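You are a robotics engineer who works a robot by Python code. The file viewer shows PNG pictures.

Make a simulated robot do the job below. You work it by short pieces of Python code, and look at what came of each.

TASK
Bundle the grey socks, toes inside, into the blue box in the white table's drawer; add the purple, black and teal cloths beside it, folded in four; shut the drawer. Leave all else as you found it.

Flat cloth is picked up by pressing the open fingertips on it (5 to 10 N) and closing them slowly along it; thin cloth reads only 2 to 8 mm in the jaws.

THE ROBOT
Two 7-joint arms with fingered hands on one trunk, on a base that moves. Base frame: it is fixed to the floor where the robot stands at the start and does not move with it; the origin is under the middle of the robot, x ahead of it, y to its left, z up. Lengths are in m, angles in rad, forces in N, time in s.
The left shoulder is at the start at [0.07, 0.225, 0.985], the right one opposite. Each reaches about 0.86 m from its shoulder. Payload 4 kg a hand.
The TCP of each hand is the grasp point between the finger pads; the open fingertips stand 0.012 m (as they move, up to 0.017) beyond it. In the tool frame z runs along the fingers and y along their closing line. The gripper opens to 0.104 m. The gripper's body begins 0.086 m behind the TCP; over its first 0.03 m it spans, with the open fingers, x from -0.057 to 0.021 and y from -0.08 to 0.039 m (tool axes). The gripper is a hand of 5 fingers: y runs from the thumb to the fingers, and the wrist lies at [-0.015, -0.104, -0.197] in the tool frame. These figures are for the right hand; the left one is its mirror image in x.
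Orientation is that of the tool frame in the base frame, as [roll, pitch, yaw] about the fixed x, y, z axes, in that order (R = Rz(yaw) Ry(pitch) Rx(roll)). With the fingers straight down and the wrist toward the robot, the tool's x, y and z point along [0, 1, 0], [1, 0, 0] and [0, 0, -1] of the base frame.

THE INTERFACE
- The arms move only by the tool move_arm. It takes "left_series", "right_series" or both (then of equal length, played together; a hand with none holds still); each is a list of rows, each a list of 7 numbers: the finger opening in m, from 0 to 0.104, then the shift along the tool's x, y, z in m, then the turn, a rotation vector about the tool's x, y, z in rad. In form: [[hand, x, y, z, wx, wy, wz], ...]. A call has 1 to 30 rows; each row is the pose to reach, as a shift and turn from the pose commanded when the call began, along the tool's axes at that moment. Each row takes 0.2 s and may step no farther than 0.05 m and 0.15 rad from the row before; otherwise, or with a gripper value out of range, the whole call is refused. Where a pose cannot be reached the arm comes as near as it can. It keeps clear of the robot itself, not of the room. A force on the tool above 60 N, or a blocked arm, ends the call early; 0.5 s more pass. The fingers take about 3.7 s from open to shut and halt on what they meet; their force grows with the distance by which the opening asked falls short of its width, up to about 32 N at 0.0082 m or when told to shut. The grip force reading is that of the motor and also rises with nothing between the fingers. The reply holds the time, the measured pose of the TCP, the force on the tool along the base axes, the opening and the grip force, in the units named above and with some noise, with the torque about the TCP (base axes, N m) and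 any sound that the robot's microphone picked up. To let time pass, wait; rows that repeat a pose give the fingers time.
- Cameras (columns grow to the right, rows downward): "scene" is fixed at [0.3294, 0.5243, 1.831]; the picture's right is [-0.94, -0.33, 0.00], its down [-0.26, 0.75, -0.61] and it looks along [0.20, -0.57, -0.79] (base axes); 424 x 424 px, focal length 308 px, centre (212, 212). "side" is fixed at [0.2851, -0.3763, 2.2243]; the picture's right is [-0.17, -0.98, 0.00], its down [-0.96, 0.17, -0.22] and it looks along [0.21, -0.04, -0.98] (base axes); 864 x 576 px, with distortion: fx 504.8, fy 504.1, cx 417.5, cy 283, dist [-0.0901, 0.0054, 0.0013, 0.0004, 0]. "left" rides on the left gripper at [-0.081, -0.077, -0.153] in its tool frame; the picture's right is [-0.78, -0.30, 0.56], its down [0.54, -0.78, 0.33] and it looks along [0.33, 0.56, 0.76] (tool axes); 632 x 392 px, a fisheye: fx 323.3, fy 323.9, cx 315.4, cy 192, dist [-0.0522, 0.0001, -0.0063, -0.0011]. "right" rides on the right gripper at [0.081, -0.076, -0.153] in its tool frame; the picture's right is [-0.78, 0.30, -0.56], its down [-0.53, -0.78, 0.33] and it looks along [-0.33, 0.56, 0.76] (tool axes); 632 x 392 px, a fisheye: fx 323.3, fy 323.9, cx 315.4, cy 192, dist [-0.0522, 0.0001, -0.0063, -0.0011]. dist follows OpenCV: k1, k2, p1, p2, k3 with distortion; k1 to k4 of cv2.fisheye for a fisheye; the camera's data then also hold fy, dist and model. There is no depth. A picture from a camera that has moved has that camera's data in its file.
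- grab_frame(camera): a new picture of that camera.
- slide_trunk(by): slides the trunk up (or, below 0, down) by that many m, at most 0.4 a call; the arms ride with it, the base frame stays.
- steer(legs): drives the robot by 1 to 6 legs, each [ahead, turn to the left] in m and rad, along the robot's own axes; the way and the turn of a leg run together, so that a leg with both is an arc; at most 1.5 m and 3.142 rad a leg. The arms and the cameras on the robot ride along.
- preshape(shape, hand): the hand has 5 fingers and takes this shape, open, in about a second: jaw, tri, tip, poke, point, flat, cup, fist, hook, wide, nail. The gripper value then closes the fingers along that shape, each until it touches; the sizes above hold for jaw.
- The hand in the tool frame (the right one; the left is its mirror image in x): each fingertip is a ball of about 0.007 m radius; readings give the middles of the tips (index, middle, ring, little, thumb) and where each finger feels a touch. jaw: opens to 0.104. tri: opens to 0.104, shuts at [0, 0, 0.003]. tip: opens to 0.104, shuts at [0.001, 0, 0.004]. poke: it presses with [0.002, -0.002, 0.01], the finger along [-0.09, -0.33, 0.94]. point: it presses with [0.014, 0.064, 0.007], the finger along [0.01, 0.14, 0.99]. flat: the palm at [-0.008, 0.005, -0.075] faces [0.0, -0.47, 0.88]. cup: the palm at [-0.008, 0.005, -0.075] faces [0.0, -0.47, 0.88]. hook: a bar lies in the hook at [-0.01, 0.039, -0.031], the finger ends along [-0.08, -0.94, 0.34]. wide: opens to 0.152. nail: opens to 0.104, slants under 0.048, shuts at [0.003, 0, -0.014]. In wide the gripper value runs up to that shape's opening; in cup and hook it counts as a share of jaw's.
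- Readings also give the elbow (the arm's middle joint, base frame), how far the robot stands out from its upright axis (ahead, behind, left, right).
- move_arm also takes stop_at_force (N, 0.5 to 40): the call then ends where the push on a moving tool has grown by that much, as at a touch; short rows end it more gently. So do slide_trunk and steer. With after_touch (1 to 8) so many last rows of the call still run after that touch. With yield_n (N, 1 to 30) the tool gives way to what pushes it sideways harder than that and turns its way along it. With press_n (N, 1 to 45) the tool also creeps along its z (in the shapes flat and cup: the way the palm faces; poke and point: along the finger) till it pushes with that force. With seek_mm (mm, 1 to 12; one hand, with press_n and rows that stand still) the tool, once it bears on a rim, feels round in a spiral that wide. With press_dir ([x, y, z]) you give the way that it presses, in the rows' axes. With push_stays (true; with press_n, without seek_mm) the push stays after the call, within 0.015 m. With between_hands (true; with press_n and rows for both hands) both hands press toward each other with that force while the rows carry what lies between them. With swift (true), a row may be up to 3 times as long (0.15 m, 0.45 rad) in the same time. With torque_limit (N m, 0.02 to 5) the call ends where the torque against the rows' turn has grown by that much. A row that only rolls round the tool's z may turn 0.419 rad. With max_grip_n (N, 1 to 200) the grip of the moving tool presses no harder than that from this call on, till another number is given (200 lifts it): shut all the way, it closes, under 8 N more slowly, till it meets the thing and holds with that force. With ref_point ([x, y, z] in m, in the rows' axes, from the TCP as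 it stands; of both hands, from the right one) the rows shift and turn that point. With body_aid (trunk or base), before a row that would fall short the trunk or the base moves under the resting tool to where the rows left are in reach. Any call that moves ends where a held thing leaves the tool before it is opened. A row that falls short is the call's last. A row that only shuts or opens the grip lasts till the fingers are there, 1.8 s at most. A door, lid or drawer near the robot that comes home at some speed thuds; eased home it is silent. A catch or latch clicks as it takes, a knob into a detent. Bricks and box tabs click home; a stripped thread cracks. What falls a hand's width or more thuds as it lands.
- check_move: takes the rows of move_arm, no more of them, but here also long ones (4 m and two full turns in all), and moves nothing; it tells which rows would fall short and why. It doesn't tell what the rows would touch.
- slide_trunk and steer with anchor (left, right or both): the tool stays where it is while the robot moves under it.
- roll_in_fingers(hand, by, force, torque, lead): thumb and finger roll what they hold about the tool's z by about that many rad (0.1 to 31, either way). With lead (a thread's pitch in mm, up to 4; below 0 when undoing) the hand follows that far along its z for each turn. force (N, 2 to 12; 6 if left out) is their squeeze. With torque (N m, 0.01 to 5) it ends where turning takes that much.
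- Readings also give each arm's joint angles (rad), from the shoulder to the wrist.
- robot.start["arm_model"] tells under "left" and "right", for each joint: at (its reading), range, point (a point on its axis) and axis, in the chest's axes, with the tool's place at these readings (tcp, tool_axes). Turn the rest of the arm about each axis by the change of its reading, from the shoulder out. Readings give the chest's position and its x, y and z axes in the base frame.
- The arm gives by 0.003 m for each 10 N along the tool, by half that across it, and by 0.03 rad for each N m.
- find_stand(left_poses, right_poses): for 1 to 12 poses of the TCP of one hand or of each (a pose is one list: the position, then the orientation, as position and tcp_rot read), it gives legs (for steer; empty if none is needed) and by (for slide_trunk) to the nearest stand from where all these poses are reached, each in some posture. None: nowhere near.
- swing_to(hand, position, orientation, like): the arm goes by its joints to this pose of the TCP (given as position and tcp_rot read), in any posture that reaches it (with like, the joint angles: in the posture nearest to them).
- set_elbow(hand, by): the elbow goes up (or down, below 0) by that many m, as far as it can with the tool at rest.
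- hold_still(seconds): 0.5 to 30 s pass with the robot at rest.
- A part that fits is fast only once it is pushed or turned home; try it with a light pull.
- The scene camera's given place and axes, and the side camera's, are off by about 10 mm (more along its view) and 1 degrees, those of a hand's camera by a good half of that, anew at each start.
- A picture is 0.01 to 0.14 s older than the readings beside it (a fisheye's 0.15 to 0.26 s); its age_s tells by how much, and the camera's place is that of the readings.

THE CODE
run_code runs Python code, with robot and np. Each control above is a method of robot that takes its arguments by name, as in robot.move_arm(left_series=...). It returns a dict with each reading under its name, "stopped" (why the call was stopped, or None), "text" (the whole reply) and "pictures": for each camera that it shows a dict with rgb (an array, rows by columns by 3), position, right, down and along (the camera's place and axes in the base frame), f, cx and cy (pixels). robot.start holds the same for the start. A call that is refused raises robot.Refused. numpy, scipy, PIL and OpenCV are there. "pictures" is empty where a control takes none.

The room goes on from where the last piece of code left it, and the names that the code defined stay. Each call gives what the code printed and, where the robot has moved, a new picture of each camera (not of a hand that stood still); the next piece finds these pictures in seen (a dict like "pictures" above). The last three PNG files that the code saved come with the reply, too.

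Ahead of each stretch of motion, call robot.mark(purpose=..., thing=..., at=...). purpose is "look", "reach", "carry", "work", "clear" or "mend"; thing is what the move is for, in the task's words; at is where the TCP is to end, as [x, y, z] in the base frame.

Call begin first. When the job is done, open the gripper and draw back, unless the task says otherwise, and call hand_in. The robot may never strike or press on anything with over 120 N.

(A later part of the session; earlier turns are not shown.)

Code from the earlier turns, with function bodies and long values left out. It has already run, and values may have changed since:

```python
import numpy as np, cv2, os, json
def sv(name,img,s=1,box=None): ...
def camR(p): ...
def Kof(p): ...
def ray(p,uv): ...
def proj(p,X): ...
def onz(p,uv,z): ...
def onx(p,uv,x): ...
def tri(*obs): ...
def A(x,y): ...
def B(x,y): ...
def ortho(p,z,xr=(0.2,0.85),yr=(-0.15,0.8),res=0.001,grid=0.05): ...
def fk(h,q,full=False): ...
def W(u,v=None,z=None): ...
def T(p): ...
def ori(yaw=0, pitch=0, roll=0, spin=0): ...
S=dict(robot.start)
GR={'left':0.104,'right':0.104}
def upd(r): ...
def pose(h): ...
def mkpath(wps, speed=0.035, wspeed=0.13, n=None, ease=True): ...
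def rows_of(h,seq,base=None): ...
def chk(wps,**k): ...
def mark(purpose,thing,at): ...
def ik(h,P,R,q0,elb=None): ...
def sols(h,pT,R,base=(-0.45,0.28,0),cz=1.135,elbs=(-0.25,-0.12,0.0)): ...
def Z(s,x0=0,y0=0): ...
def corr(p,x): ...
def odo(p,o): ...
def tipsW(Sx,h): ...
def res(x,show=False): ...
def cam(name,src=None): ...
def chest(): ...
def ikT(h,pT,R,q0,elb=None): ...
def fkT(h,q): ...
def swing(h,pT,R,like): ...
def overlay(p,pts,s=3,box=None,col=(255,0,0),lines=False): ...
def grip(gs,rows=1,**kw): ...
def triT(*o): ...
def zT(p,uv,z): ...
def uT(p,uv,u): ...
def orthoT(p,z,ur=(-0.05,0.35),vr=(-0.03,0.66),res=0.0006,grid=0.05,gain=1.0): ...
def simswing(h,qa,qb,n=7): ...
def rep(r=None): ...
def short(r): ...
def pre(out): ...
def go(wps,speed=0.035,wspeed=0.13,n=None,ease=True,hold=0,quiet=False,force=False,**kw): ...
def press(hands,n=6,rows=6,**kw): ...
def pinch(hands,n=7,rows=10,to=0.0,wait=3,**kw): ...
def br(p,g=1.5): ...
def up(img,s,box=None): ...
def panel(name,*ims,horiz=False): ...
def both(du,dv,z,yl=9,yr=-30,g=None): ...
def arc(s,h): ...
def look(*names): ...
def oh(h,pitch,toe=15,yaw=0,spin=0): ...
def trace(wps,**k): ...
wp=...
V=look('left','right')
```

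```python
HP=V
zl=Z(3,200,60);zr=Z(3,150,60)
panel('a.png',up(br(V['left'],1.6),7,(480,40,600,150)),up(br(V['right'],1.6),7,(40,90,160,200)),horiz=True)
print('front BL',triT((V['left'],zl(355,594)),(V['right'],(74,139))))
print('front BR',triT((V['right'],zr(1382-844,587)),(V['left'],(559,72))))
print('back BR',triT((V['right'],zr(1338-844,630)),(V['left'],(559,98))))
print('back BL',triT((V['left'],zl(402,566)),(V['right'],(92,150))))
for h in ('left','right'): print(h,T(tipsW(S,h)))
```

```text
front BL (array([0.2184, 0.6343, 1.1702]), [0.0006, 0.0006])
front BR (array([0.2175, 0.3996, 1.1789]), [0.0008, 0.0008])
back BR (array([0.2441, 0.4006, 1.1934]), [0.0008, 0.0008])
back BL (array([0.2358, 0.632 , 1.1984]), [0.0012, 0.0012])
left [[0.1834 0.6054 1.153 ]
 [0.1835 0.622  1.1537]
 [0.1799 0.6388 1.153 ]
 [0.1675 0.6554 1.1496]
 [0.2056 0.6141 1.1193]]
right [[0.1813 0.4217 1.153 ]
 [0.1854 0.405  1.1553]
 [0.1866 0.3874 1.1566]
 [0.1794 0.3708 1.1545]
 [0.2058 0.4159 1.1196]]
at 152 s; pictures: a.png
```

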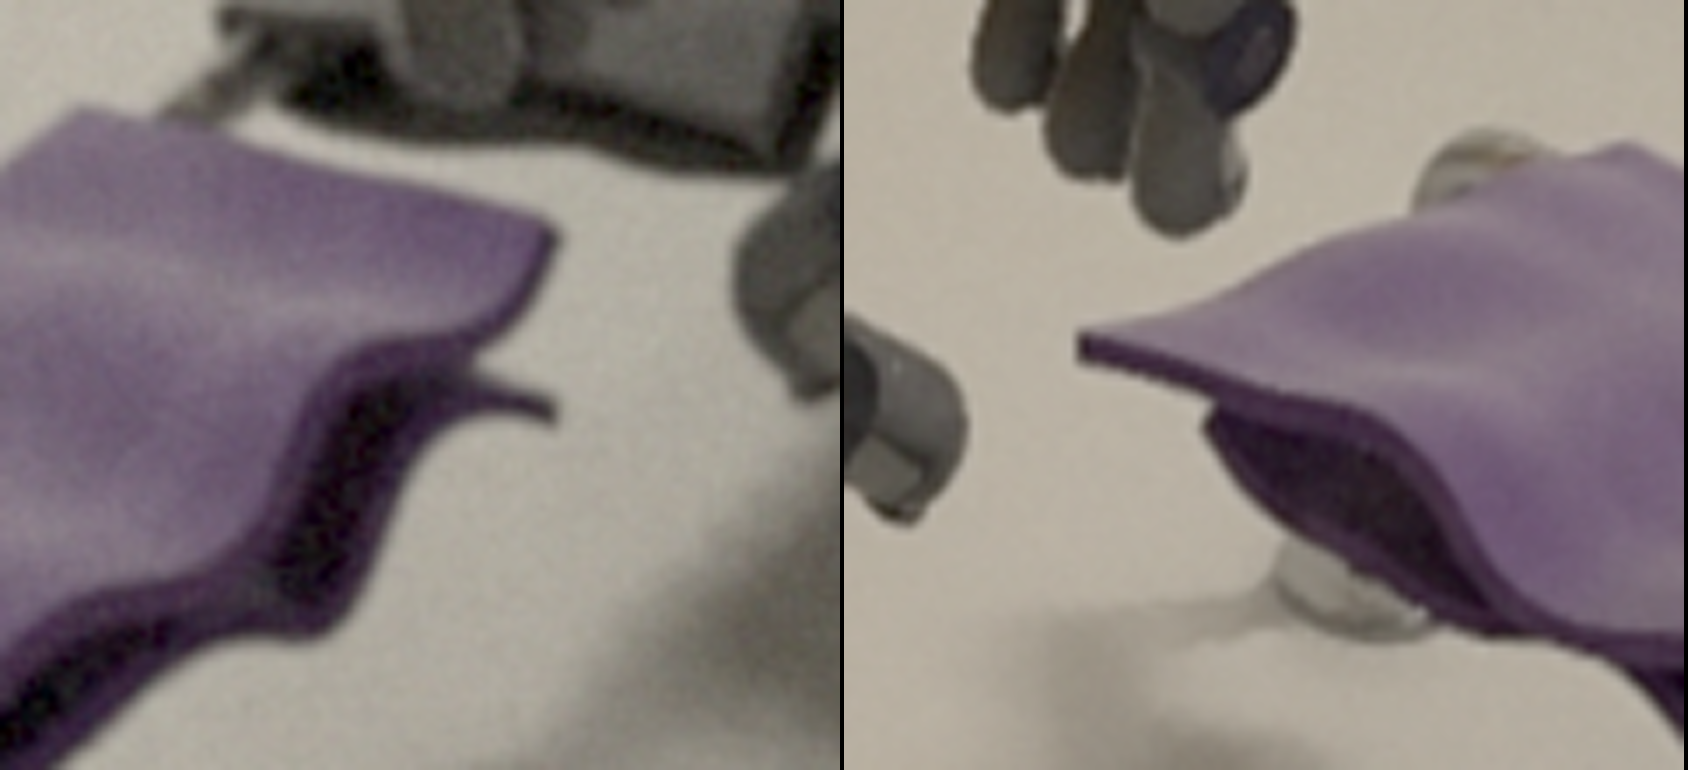

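```python
print(zT(V['right'],[zr(x-844,y) for x,y in ((1382,587),(1325,583),(1290,560),(1240,520))],1.178))
print(zT(V['right'],[zr(x-844,y) for x,y in ((1338,630),(1305,595),(1260,575),(1190,577))],1.193))
print(zT(V['left'],[zl(x,y) for x,y in ((355,594),(400,550),(440,515),(490,465))],1.170))
r=go({'left':[((0.213,0.615,1.160),),((0.2155,0.615,1.188),)],'right':[((0.211,0.4165,1.168),),((0.213,0.4165,1.1965),)]},speed=0.012)
V=look('left','right')
panel('a.png',up(br(V['left'],1.6),3.5,(230,130,430,350)),up(br(V['right'],1.6),3.5,(200,130,400,350)),horiz=True)
```

```text
[[0.2178 0.3997 1.178 ]
 [0.2231 0.4128 1.178 ]
 [0.2209 0.4232 1.178 ]
 [0.2161 0.4385 1.178 ]]
[[0.2449 0.4005 1.193 ]
 [0.2384 0.4132 1.193 ]
 [0.2381 0.4265 1.193 ]
 [0.2477 0.4433 1.193 ]]
[[0.2177 0.6342 1.17  ]
 [0.2142 0.6181 1.17  ]
 [0.2123 0.6052 1.17  ]
 [0.2089 0.5888 1.17  ]]
left T [0.2165 0.6149 1.1878] z [ 0.82 -0.03  0.57] y [-0.57 -0.05  0.82] w 0.0252 gf 0.2 F [ 1.3 -1.8  3.2] elb [-0.18  0.74  1.01] q [ 0.97  0.87 -1.05  1.34 -1.87 -1.3   2.74]
right T [0.2138 0.4161 1.1964] z [0.78 0.3  0.55] y [-0.57 -0.    0.82] w 0.0281 gf 0.0 F [-0.6  0.8 -0.9] elb [-0.06  0.1   1.04] q [ 1.27 -0.09 -1.48  0.9  -1.76 -1.3   2.36]
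base T [-0.443   0.2734] hd -0.005 chest z 1.1337 t 153.6
at 154 s; pictures: scene, right, left, side, a.png
```

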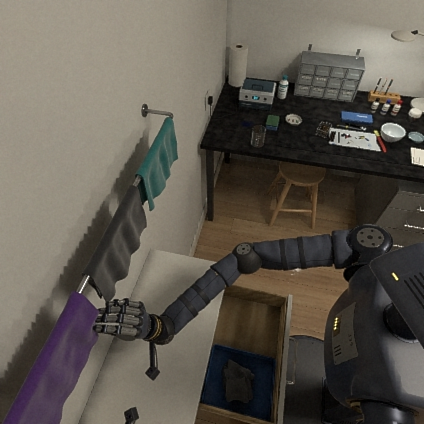

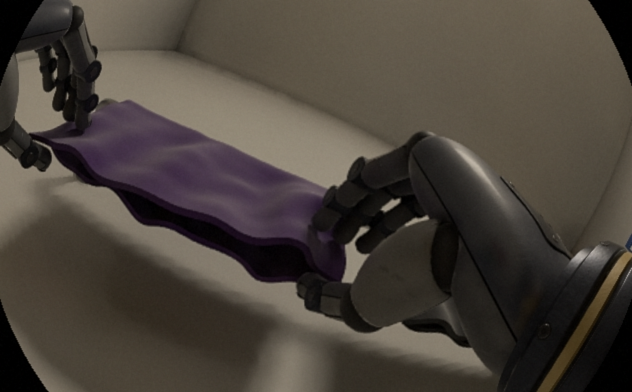

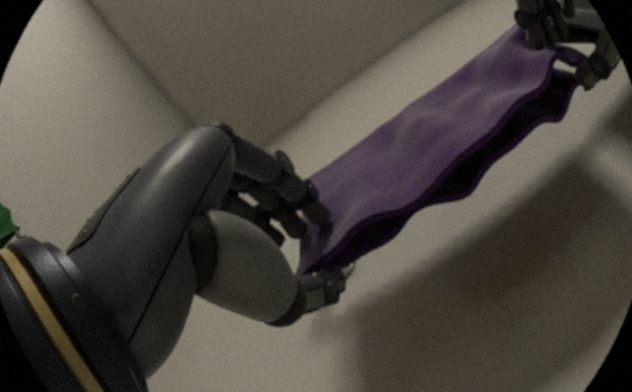

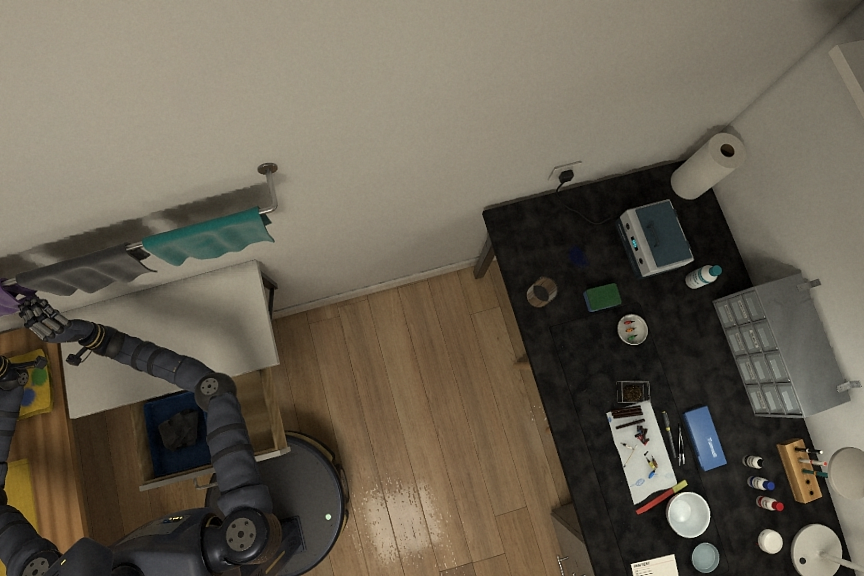

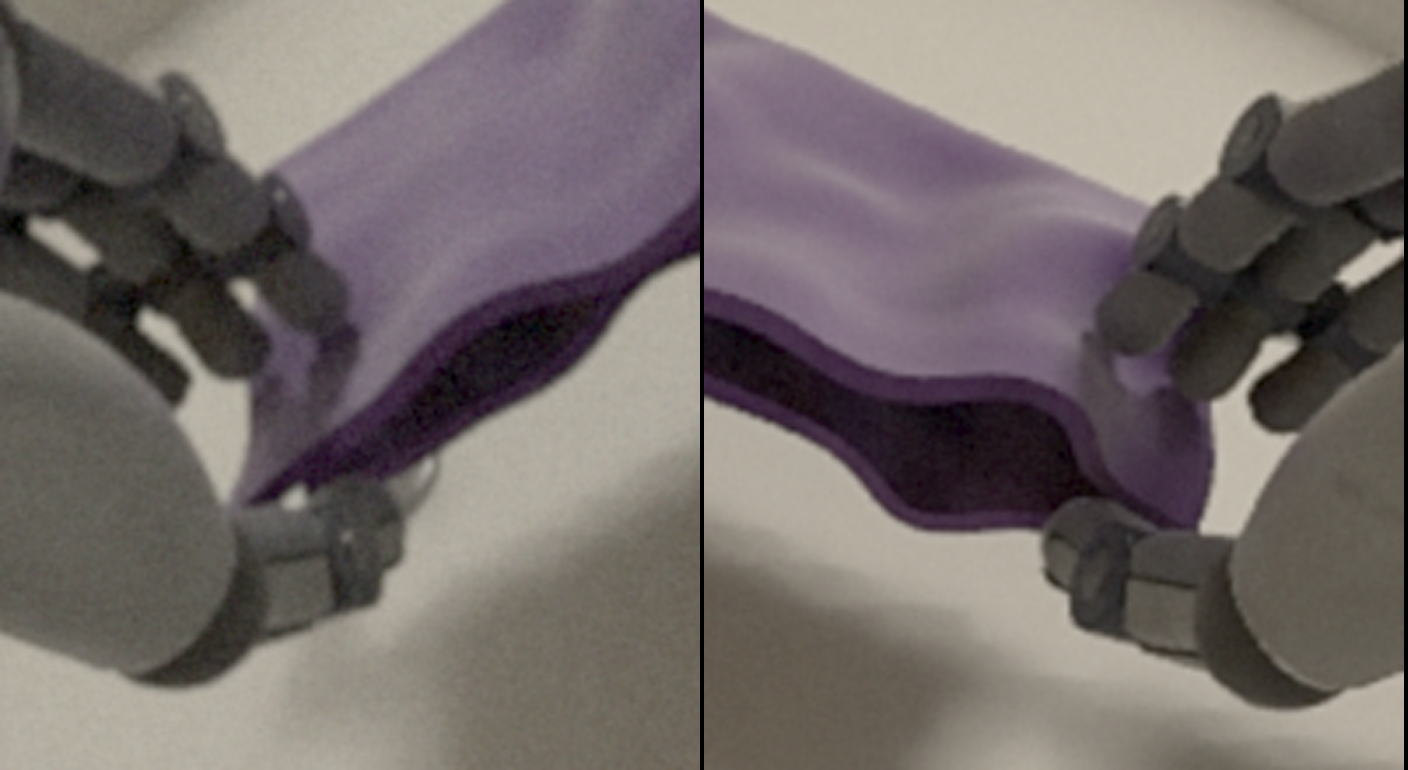

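```python
def toolx(h,p,uv,x=0.0):
    P,R=pose(h);d=ray(p,uv)@R;o=R.T@(np.array(p['position'])-P)
    return o+d*((x-o[0])/d[:,0])[:,None]
zr=Z(3.5,200,130);zl=Z(3.5,230,130)
pr=[zr(x-704,y) for x,y in ((1050,392),(1078,440),(1120,495),(1175,530))]
for x in (0.015,0.008,0,-0.008,-0.016): print('R',x,toolx('right',V['right'],pr,x)[:,1:].round(3).tolist())
pl=[zl(x,y) for x,y in ((380,385),(330,432),(285,470),(240,505))]
for x in (-0.008,0,0.008,0.018): print('L',x,toolx('left',V['left'],pl,x)[:,1:].round(3).tolist())
panel('a.png',up(br(V['left'],1.6),7,(500,10,620,120)),up(br(V['right'],1.6),7,(10,90,130,200)),horiz=True)
```

```text
R 0.015 [[-0.001, 0.005], [-0.013, -0.01], [-0.025, -0.028], [-0.032, -0.043]]
R 0.008 [[0.007, 0.021], [-0.006, 0.004], [-0.019, -0.015], [-0.027, -0.032]]
R 0 [[0.016, 0.039], [0.001, 0.02], [-0.013, -0.001], [-0.022, -0.02]]
R -0.008 [[0.025, 0.056], [0.009, 0.036], [-0.007, 0.013], [-0.017, -0.007]]
R -0.016 [[0.034, 0.074], [0.016, 0.052], [-0.001, 0.027], [-0.011, 0.005]]
L -0.008 [[0.004, 0.014], [-0.01, -0.011], [-0.019, -0.027], [-0.026, -0.041]]
L 0 [[0.013, 0.033], [-0.003, 0.006], [-0.013, -0.013], [-0.021, -0.028]]
L 0.008 [[0.022, 0.052], [0.005, 0.022], [-0.007, 0.001], [-0.015, -0.015]]
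L 0.018 [[0.033, 0.076], [0.014, 0.042], [0.002, 0.019], [-0.008, 0.001]]
at 154 s; pictures: a.png
```

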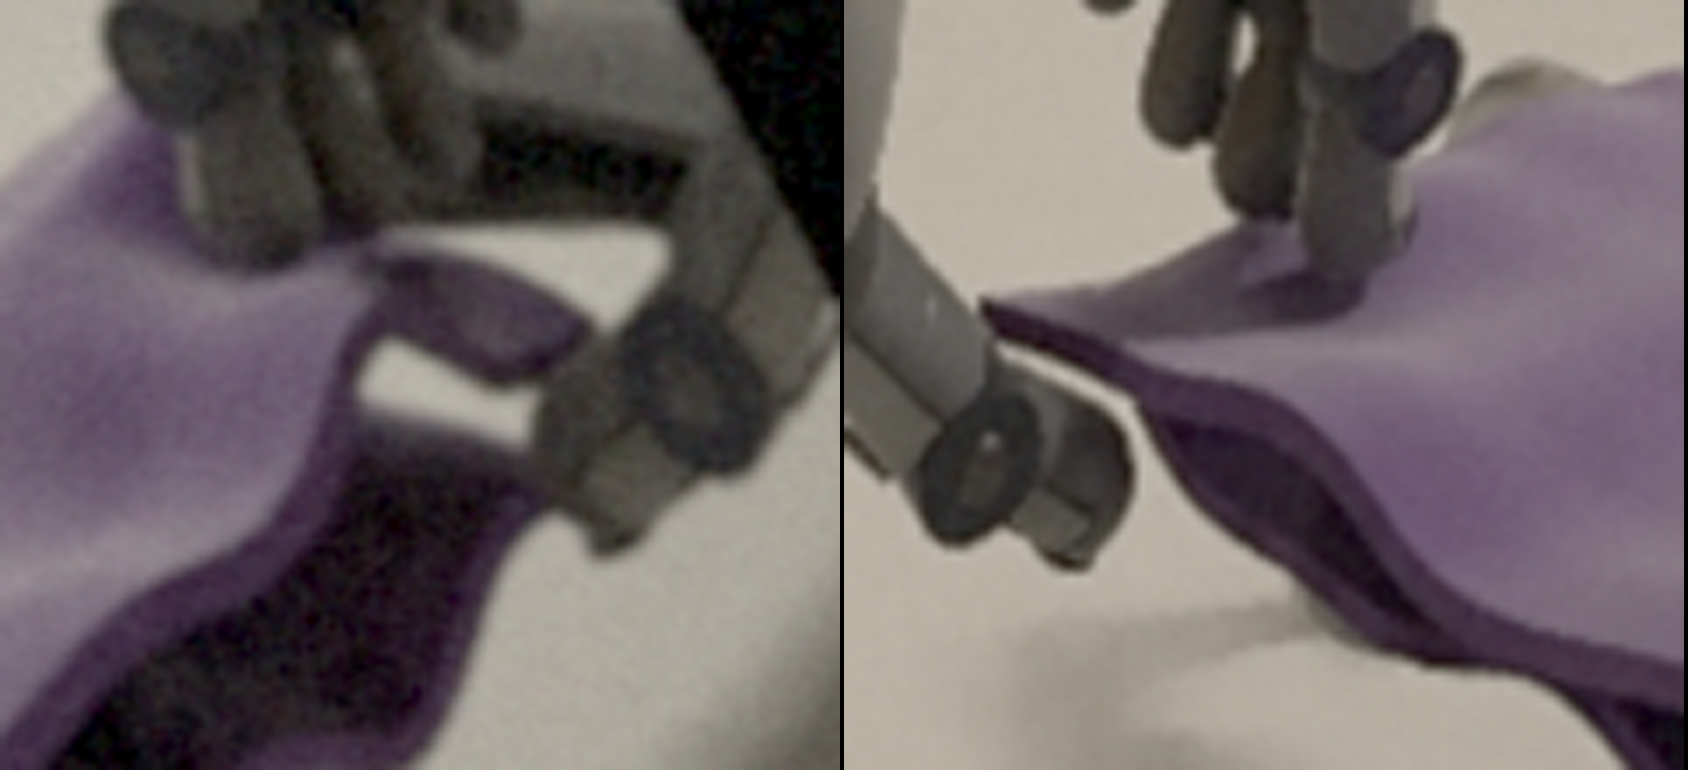

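```python
r=go({'right':[((0.2155,0.415,1.194),None,0.037),((0.217,0.415,1.2005),None,0.037)],'left':[((0.2165,0.615,1.189),None,0.026),((0.2165,0.615,1.190),None,0.026)]},n=5,ease=False,quiet=True)
V=look('left','right')
panel('a.png',up(br(V['left'],1.6),6,(500,10,620,120)),up(br(V['right'],1.6),4,(240,180,400,345)),horiz=True)
r=grip({'left':0.0,'right':0.0},2)
V=look('left','right')
panel('b.png',up(br(V['left'],1.6),3.5,(230,130,430,350)),up(br(V['right'],1.6),3.5,(200,130,400,350)),horiz=True)
print(S['left_fingertips'],S['right_fingertips'])
```

```text
left T [0.2166 0.6152 1.1894] z [ 0.82 -0.03  0.57] y [-0.57 -0.05  0.82] w 0.0 gf 32.1 F [ 3.  -2.9  3. ] elb [-0.18  0.74  1.01] q [ 0.97  0.88 -1.05  1.34 -1.87 -1.3   2.74]
right T [0.2168 0.4147 1.2007] z [0.78 0.3  0.55] y [-0.57 -0.    0.82] w 0.0 gf 31.8 F [-0.6  0.5 -1.3] elb [-0.06  0.1   1.04] q [ 1.28 -0.09 -1.48  0.89 -1.76 -1.3   2.37]
base T [-0.443   0.2734] hd -0.005 chest z 1.1337 t 158.0
[[-0.0074, 0.0048, 0.0049], [0.0098, 0.0032, 0.004], [0.0276, -0.0012, 0.0005], [0.0433, 0.0024, -0.012], [-0.0013, -0.0081, 0.0045]] [[0.0065, 0.0065, 0.0052], [-0.0115, 0.0021, 0.005], [-0.029, -0.0003, 0.0017], [-0.0422, 0.0023, -0.0124], [0.001, -0.0079, 0.0028]]
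at 158 s; pictures: scene, right, left, side, a.png, b.png
```

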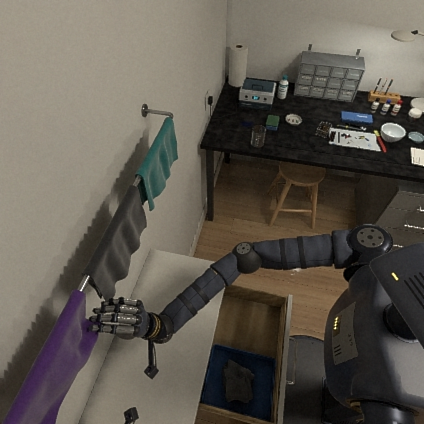

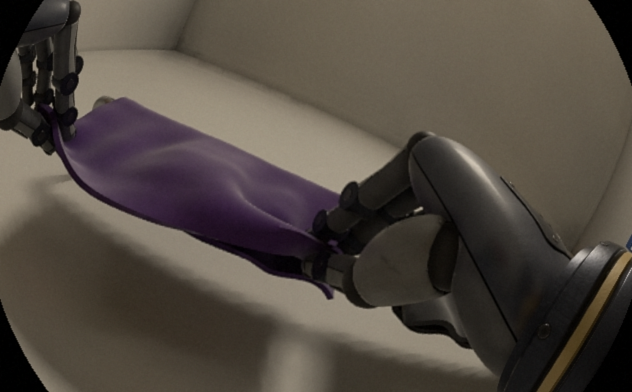

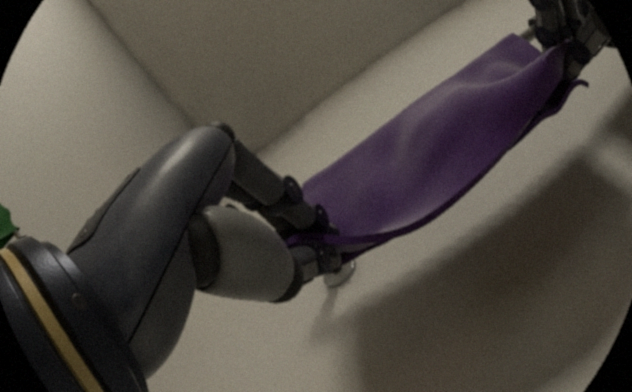

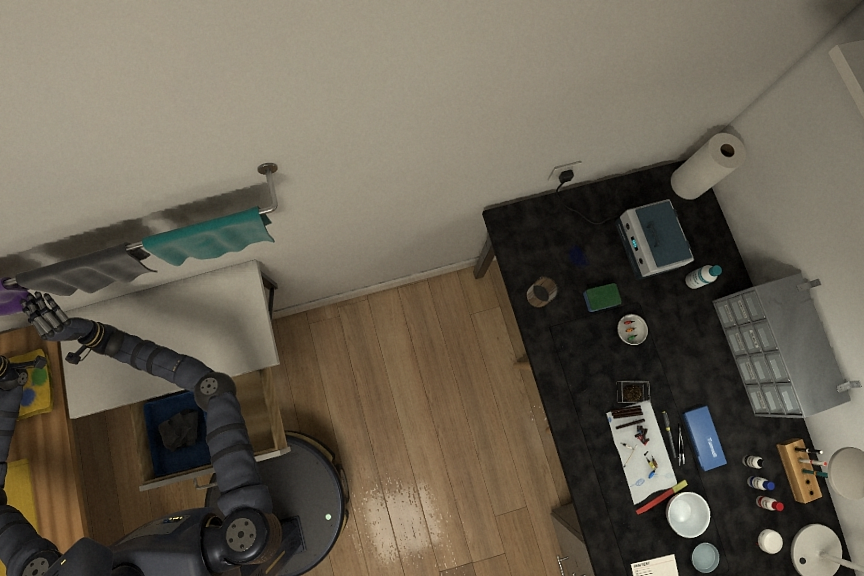

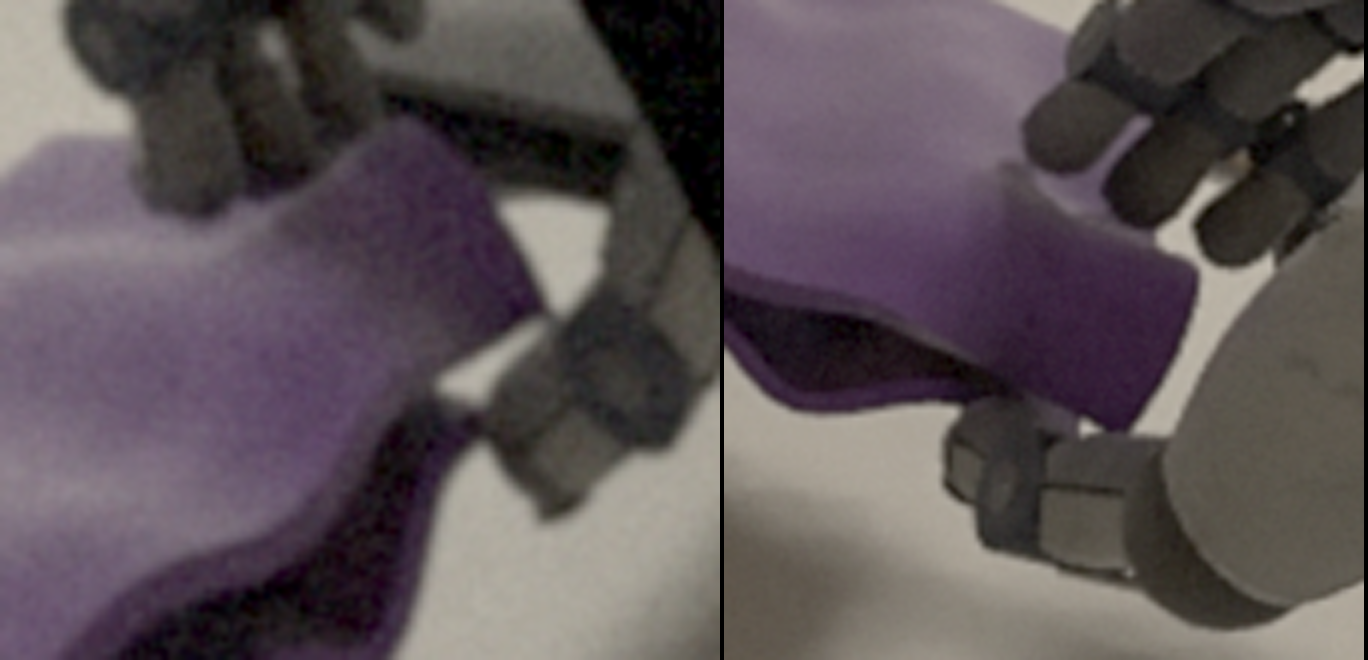

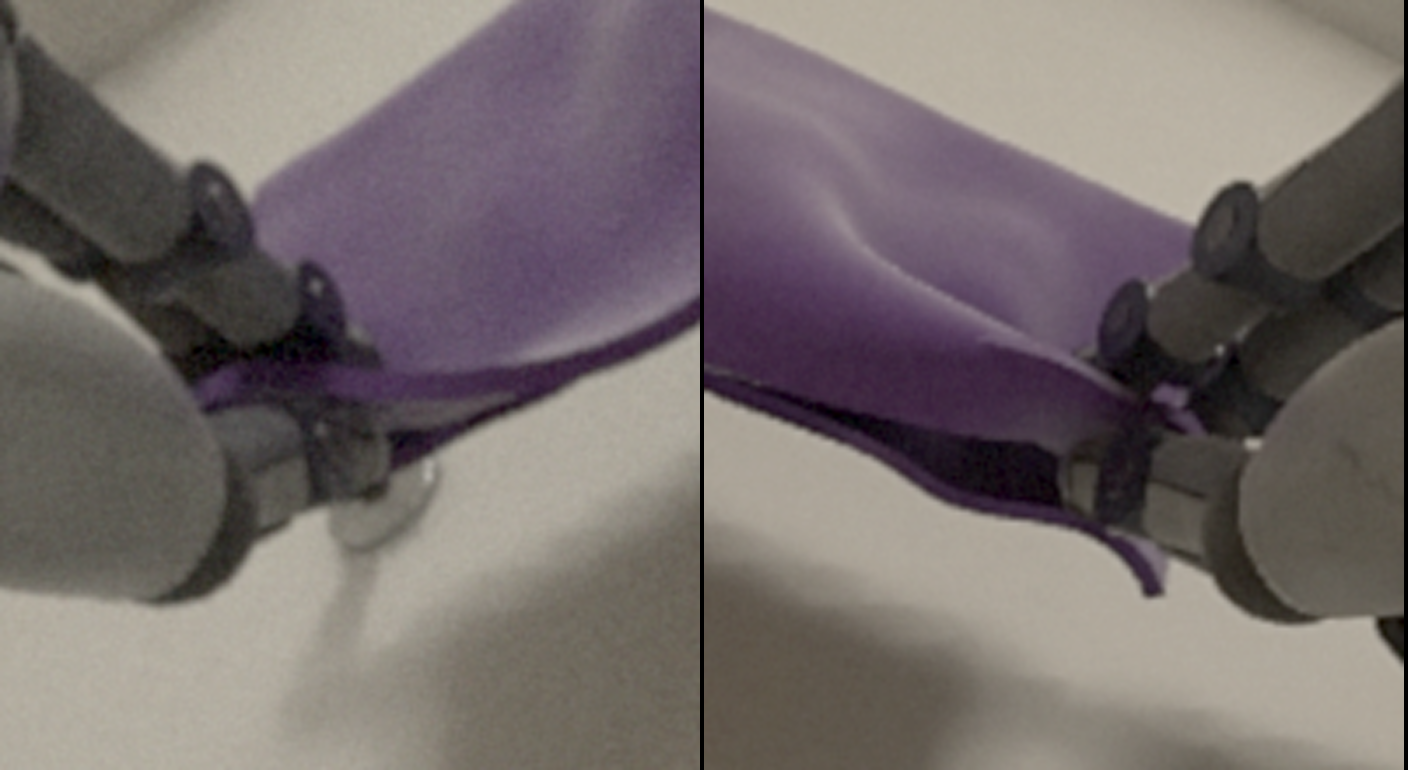

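```python
mark('carry','purple cloth off the rail to the table',(0.03,0.31,1.08))
r=upd(robot.steer(legs=[[-0.09,0]]));rep(r)
def two(u,v,z,pitch,sep,toeL=10,toeR=10,skew=0,dz=0,g=None):
    return ((u+skew/2,v+sep/2,z+dz/2),oh('left',pitch,toeL),g),((u-skew/2,v-sep/2,z-dz/2),oh('right',pitch,toeR),g)
def wp2(seq): return {'left':[s[0] for s in seq],'right':[s[1] for s in seq]}
wp=wp2([two(0.07,0.515,1.175,100,0.202,7,15),two(0.015,0.51,1.14,72,0.203,8,13),two(-0.005,0.42,1.11,55,0.204,10,11),two(-0.01,0.31,1.09,50,0.204,11,11)])
trace(wp)
```

```text
left T [0.1292 0.616  1.1889] z [ 0.82 -0.03  0.57] y [-0.57 -0.05  0.82] w 0.0 gf 31.6 F [ 1.7 -2.3  1.5] elb [-0.27  0.74  1.01] q [ 0.97  0.87 -1.05  1.34 -1.87 -1.3   2.74]
right T [0.1296 0.4158 1.1995] z [0.78 0.29 0.55] y [-0.57 -0.    0.82] w 0.0 gf 32.0 F [-1.  -0.3  0.5] elb [-0.15  0.1   1.04] q [ 1.28 -0.1  -1.48  0.88 -1.76 -1.3   2.37]
base T [-0.5322  0.2757] hd -0.008 chest z 1.1336 t 159.8
left 3 [0.07 0.62 1.18] wr [-0.1   0.65  1.04] el [-0.37  0.81  1.07] [ 0.86  1.28 -1.04  1.91 -1.44 -0.99  2.57] 0.0 0.0
left 7 [0.01 0.61 1.14] wr [-0.2   0.65  1.1 ] el [-0.46  0.83  1.14] [ 0.87  1.63 -1.01  2.28 -0.77 -0.71  2.27] 0.0 0.0
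left 11 [-0.01  0.48  1.1 ] wr [-0.22  0.53  1.13] el [-0.36  0.81  1.09] [ 1.03  1.28 -0.99  2.5   0.04 -1.04  1.51] 0.0 0.0
left 14 [-0.01  0.41  1.09] wr [-0.22  0.46  1.13] el [-0.28  0.76  1.06] [ 1.15  0.99 -1.12  2.5   0.04 -1.33  1.44] 0.0 0.0
right 3 [0.07 0.41 1.18] wr [-0.09  0.35  1.04] el [-0.16  0.05  0.99] [ 1.12  0.05 -1.34  1.55 -1.29 -1.12  1.74] 0.0 0.0
right 7 [0.01 0.41 1.14] wr [-0.2   0.35  1.1 ] el [-0.18  0.07  0.97] [ 1.03 -0.01 -1.23  1.91 -0.73 -1.38  1.22] 0.0 0.0
right 11 [-0.01  0.28  1.1 ] wr [-0.22  0.23  1.13] el [-0.2  -0.02  0.95] [ 0.93  0.26 -1.    2.3  -0.33 -1.58  1.03] 0.0 0.0
right 14 [-0.01  0.21  1.09] wr [-0.22  0.16  1.13] el [-0.23 -0.09  0.95] [ 0.85  0.48 -0.86  2.42 -0.14 -1.52  1.03] 0.0 0.0
at 160 s; pictures: scene, right, left, side
```

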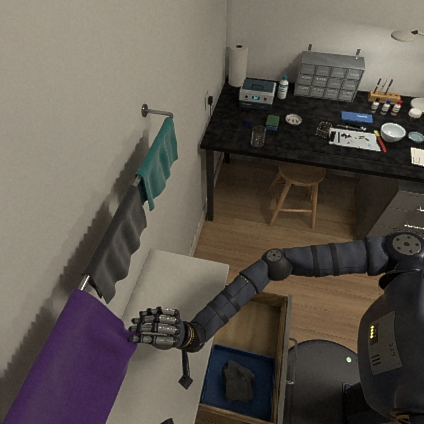

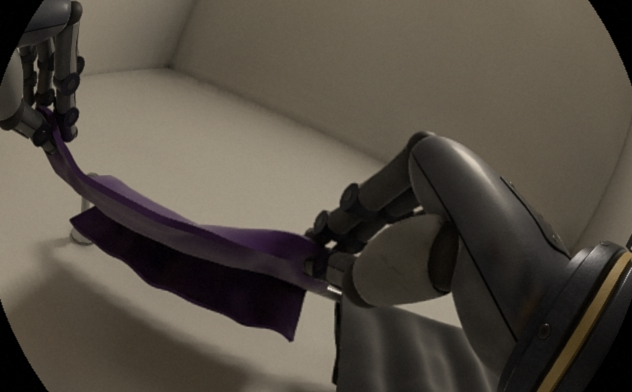

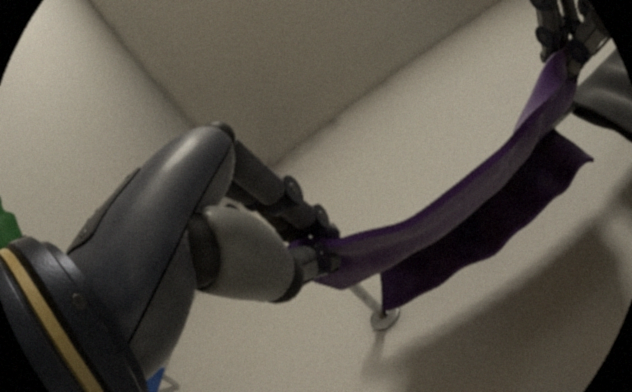

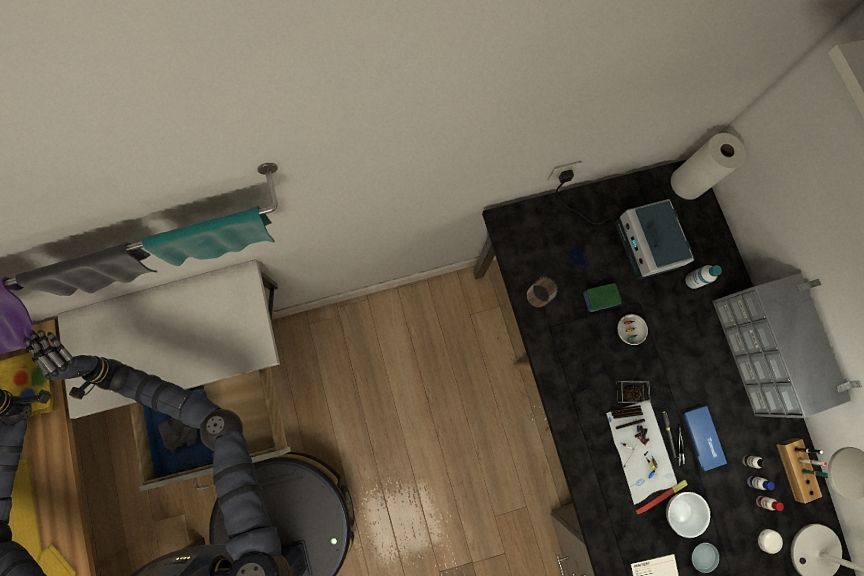

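```python
wp=wp2([two(0.075,0.515,1.175,100,0.202,7,15),two(0.025,0.51,1.14,72,0.203,8,13),two(0.015,0.41,1.115,55,0.204,10,11),two(0.02,0.29,1.095,50,0.204,11,11)])
r=go(wp,speed=0.022,wspeed=0.09)
V=look('left','right','scene','side')
```

```text
left T [0.019  0.3908 1.0952] z [ 0.75 -0.19 -0.63] y [ 0.64 -0.    0.77] w 0.0 gf 32.1 F [ 1.9 -1.3  0.4] elb [-0.25  0.73  1.04] q [ 1.11  0.85 -1.05  2.39  0.04 -1.33  1.34]
right T [0.0189 0.1868 1.0959] z [ 0.76  0.19 -0.63] y [0.64 0.   0.77] w 0.0 gf 32.2 F [-1.1  1.2 -0.1] elb [-0.24 -0.11  0.95] q [ 0.85  0.54 -0.78  2.35 -0.07 -1.4   1.02]
base T [-0.5322  0.2757] hd -0.008 chest z 1.1337 t 166.1
at 166 s; pictures: scene, right, left, side
```

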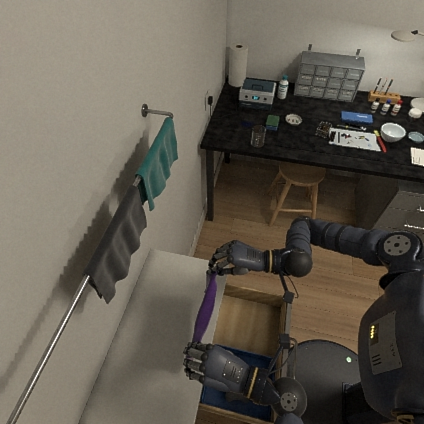

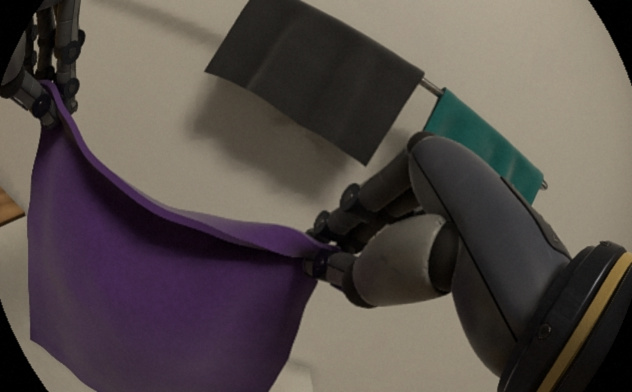

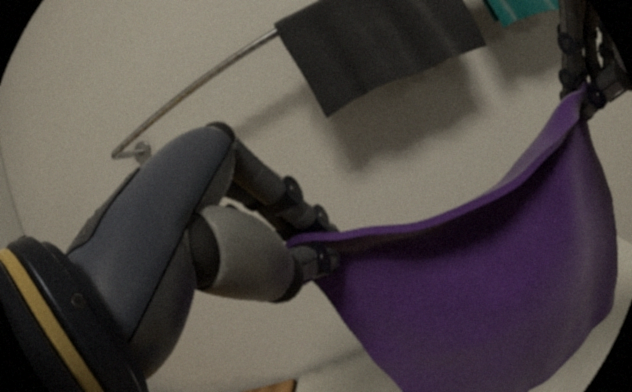

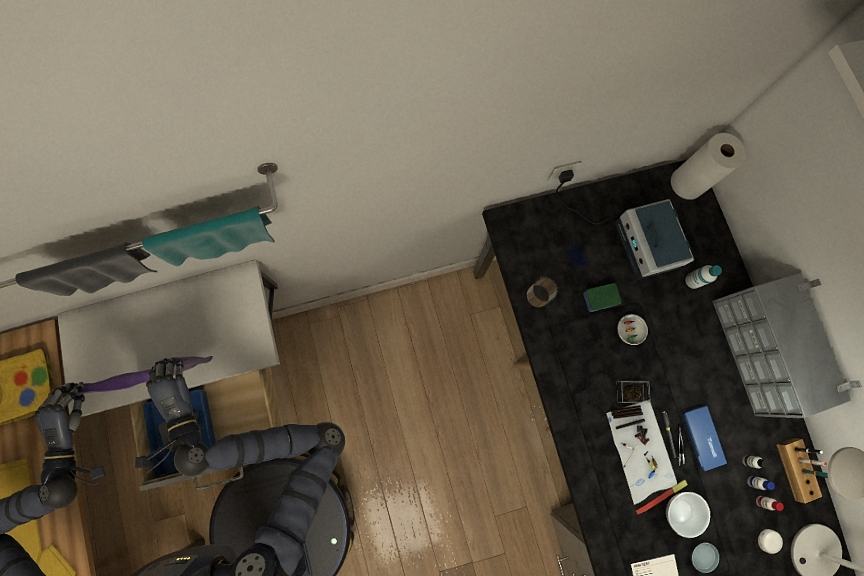

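```python
print(triT((V['left'],(613,306)),(V['side'],(213,358))))
for u in (0.025,0.035,0.045): print(uT(V['right'],[(30,339),(160,205)],u),uT(V['left'],[(613,306),(440,215)],u))
panel('a.png',up(br(V['left'],1.6),3,(400,60,632,392)),up(br(V['right'],1.6),3,(0,60,350,392)),horiz=True)
```

```text
(array([0.0513, 0.156 , 0.8549]), [0.0006, 0.0006])
[[0.025  0.3875 0.8625]
 [0.025  0.2859 1.0737]] [[0.025  0.1809 0.8926]
 [0.025  0.3203 1.0762]]
[[0.035  0.3956 0.8471]
 [0.035  0.2883 1.07  ]] [[0.035  0.1717 0.8786]
 [0.035  0.3189 1.0726]]
[[0.045  0.4037 0.8317]
 [0.045  0.2908 1.0663]] [[0.045  0.1625 0.8646]
 [0.045  0.3176 1.0689]]
at 166 s; pictures: a.png
```

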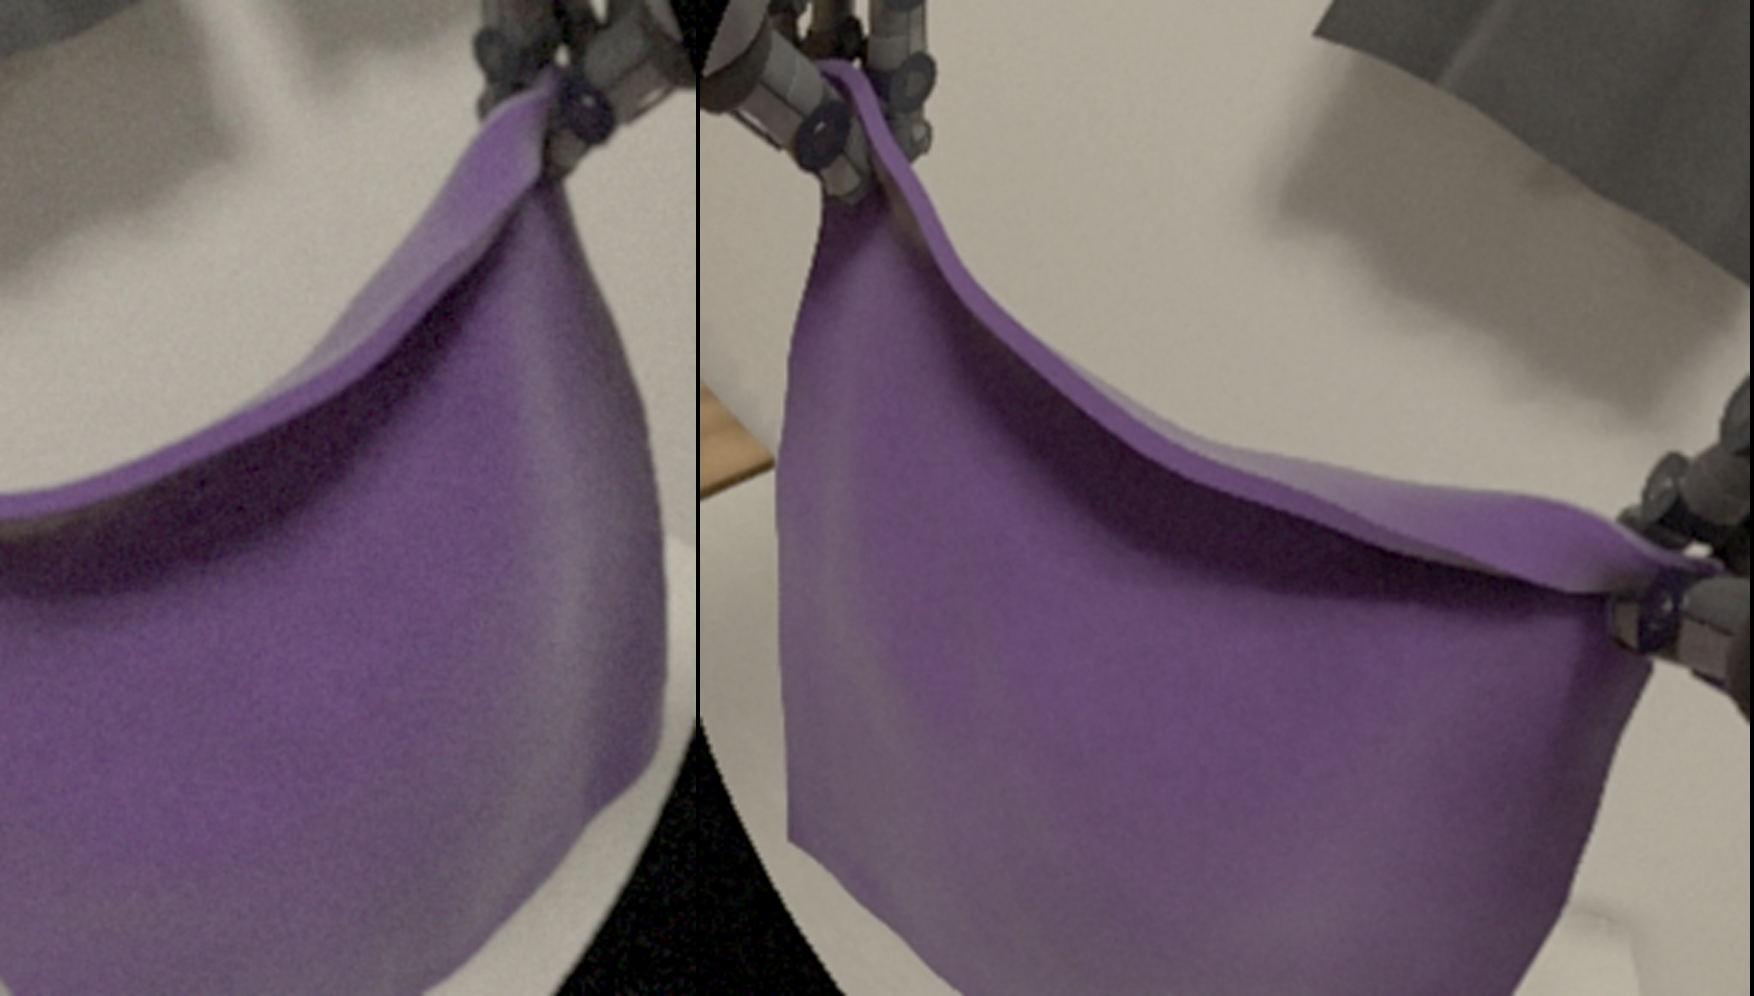

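```python
mark('work','fold the purple cloth in half',(0.07,0.285,0.825))
wp=wp2([two(0.017,0.288,1.062,50,0.209),two(0.05,0.287,1.036,50,0.211),two(0.10,0.286,1.005,50,0.211),two(0.16,0.285,0.96,50,0.211),two(0.205,0.285,0.92,50,0.211)])
r=go(wp,speed=0.016)
V=look('left','right','scene','side')
panel('a.png',orthoT(V['side'],0.802,(-0.02,0.3),(0.1,0.47),gain=1.3),orthoT(V['scene'],0.802,(-0.02,0.3),(0.1,0.47),gain=1.3),horiz=True)
```

```text
left T [0.2047 0.3908 0.9204] z [ 0.75 -0.18 -0.63] y [0.64 0.   0.77] w 0.0 gf 32.5 F [ 0.8 -2.6 -0.3] elb [-0.23  0.66  0.97] q [ 0.94  0.58 -1.16  1.54 -0.44 -0.71  1.62]
right T [0.2044 0.1799 0.9185] z [ 0.75  0.18 -0.64] y [0.65 0.   0.76] w 0.0 gf 32.3 F [-1.1  0.9  1.2] elb [-0.24 -0.07  0.92] q [ 0.75  0.4  -0.85  1.51 -0.43 -0.65  1.29]
base T [-0.5322  0.2757] hd -0.008 chest z 1.1341 t 171.0
at 171 s; pictures: scene, right, left, side, a.png
```

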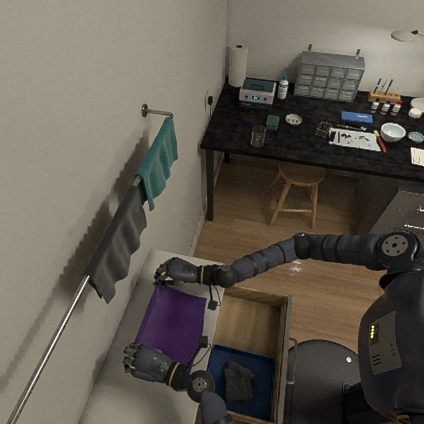

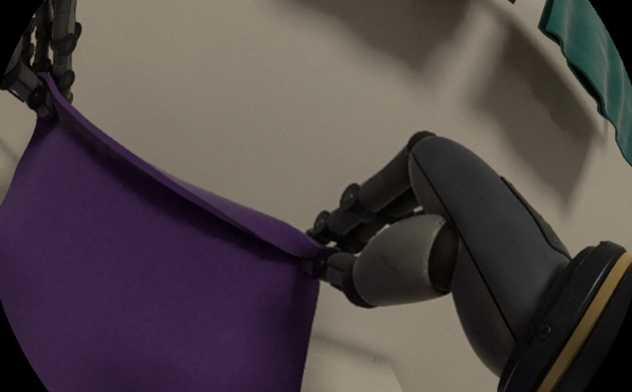

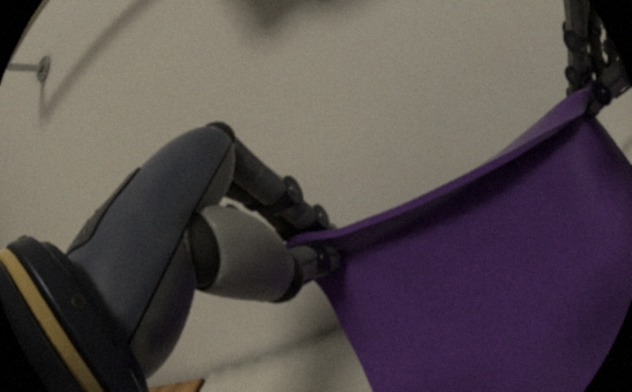

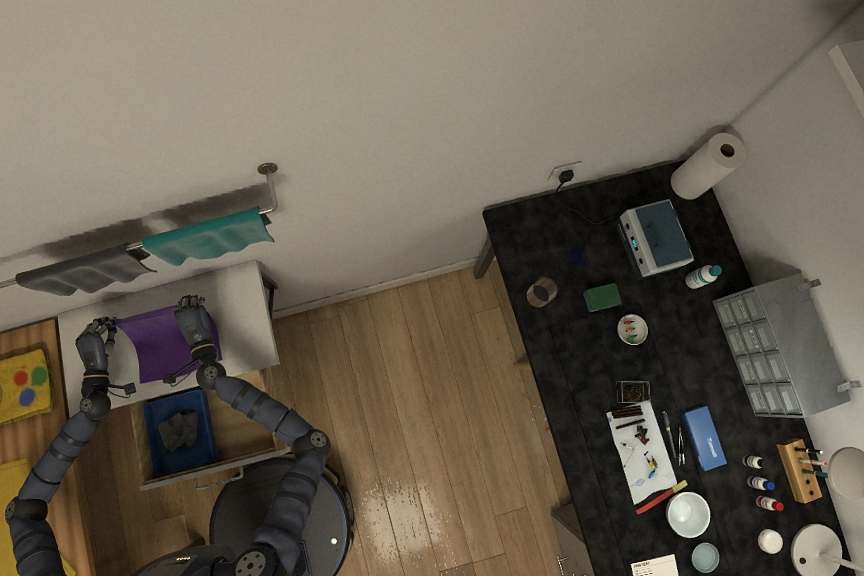

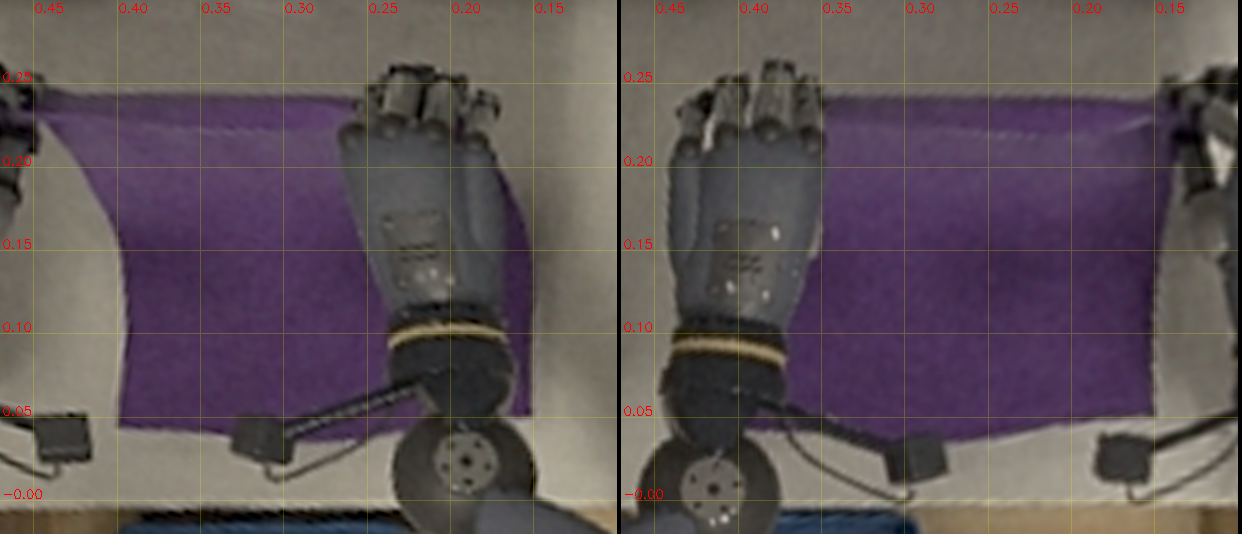

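```python
wp=wp2([two(0.165,0.281,0.914,50,0.211),two(0.112,0.277,0.886,50,0.211,skew=-0.002),two(0.076,0.275,0.852,49,0.211,skew=-0.003),two(0.061,0.275,0.826,48,0.211,skew=-0.003)])
r=go(wp,speed=0.014)
V=look('left','right','scene','side')
panel('a.png',orthoT(V['side'],0.806,(-0.02,0.24),(0.1,0.47),gain=1.3),orthoT(V['scene'],0.806,(-0.02,0.24),(0.1,0.47),gain=1.3),horiz=True)
```

```text
left T [0.0599 0.381  0.826 ] z [ 0.74 -0.17 -0.66] y [0.67 0.   0.75] w 0.0 gf 32.0 F [ 0.3 -1.4  2.1] elb [-0.31  0.7   0.92] q [ 0.6   0.7  -1.23  1.89 -0.75 -0.96  1.75]
right T [0.0622 0.1698 0.8269] z [ 0.73  0.17 -0.66] y [ 0.67 -0.    0.74] w 0.0 gf 31.9 F [-0.4  1.   1.6] elb [-0.36 -0.1   0.86] q [ 0.31  0.52 -0.82  1.87 -0.75 -0.74  1.43]
base T [-0.5322  0.2757] hd -0.008 chest z 1.1337 t 174.4
at 174 s; pictures: scene, right, left, side, a.png
```

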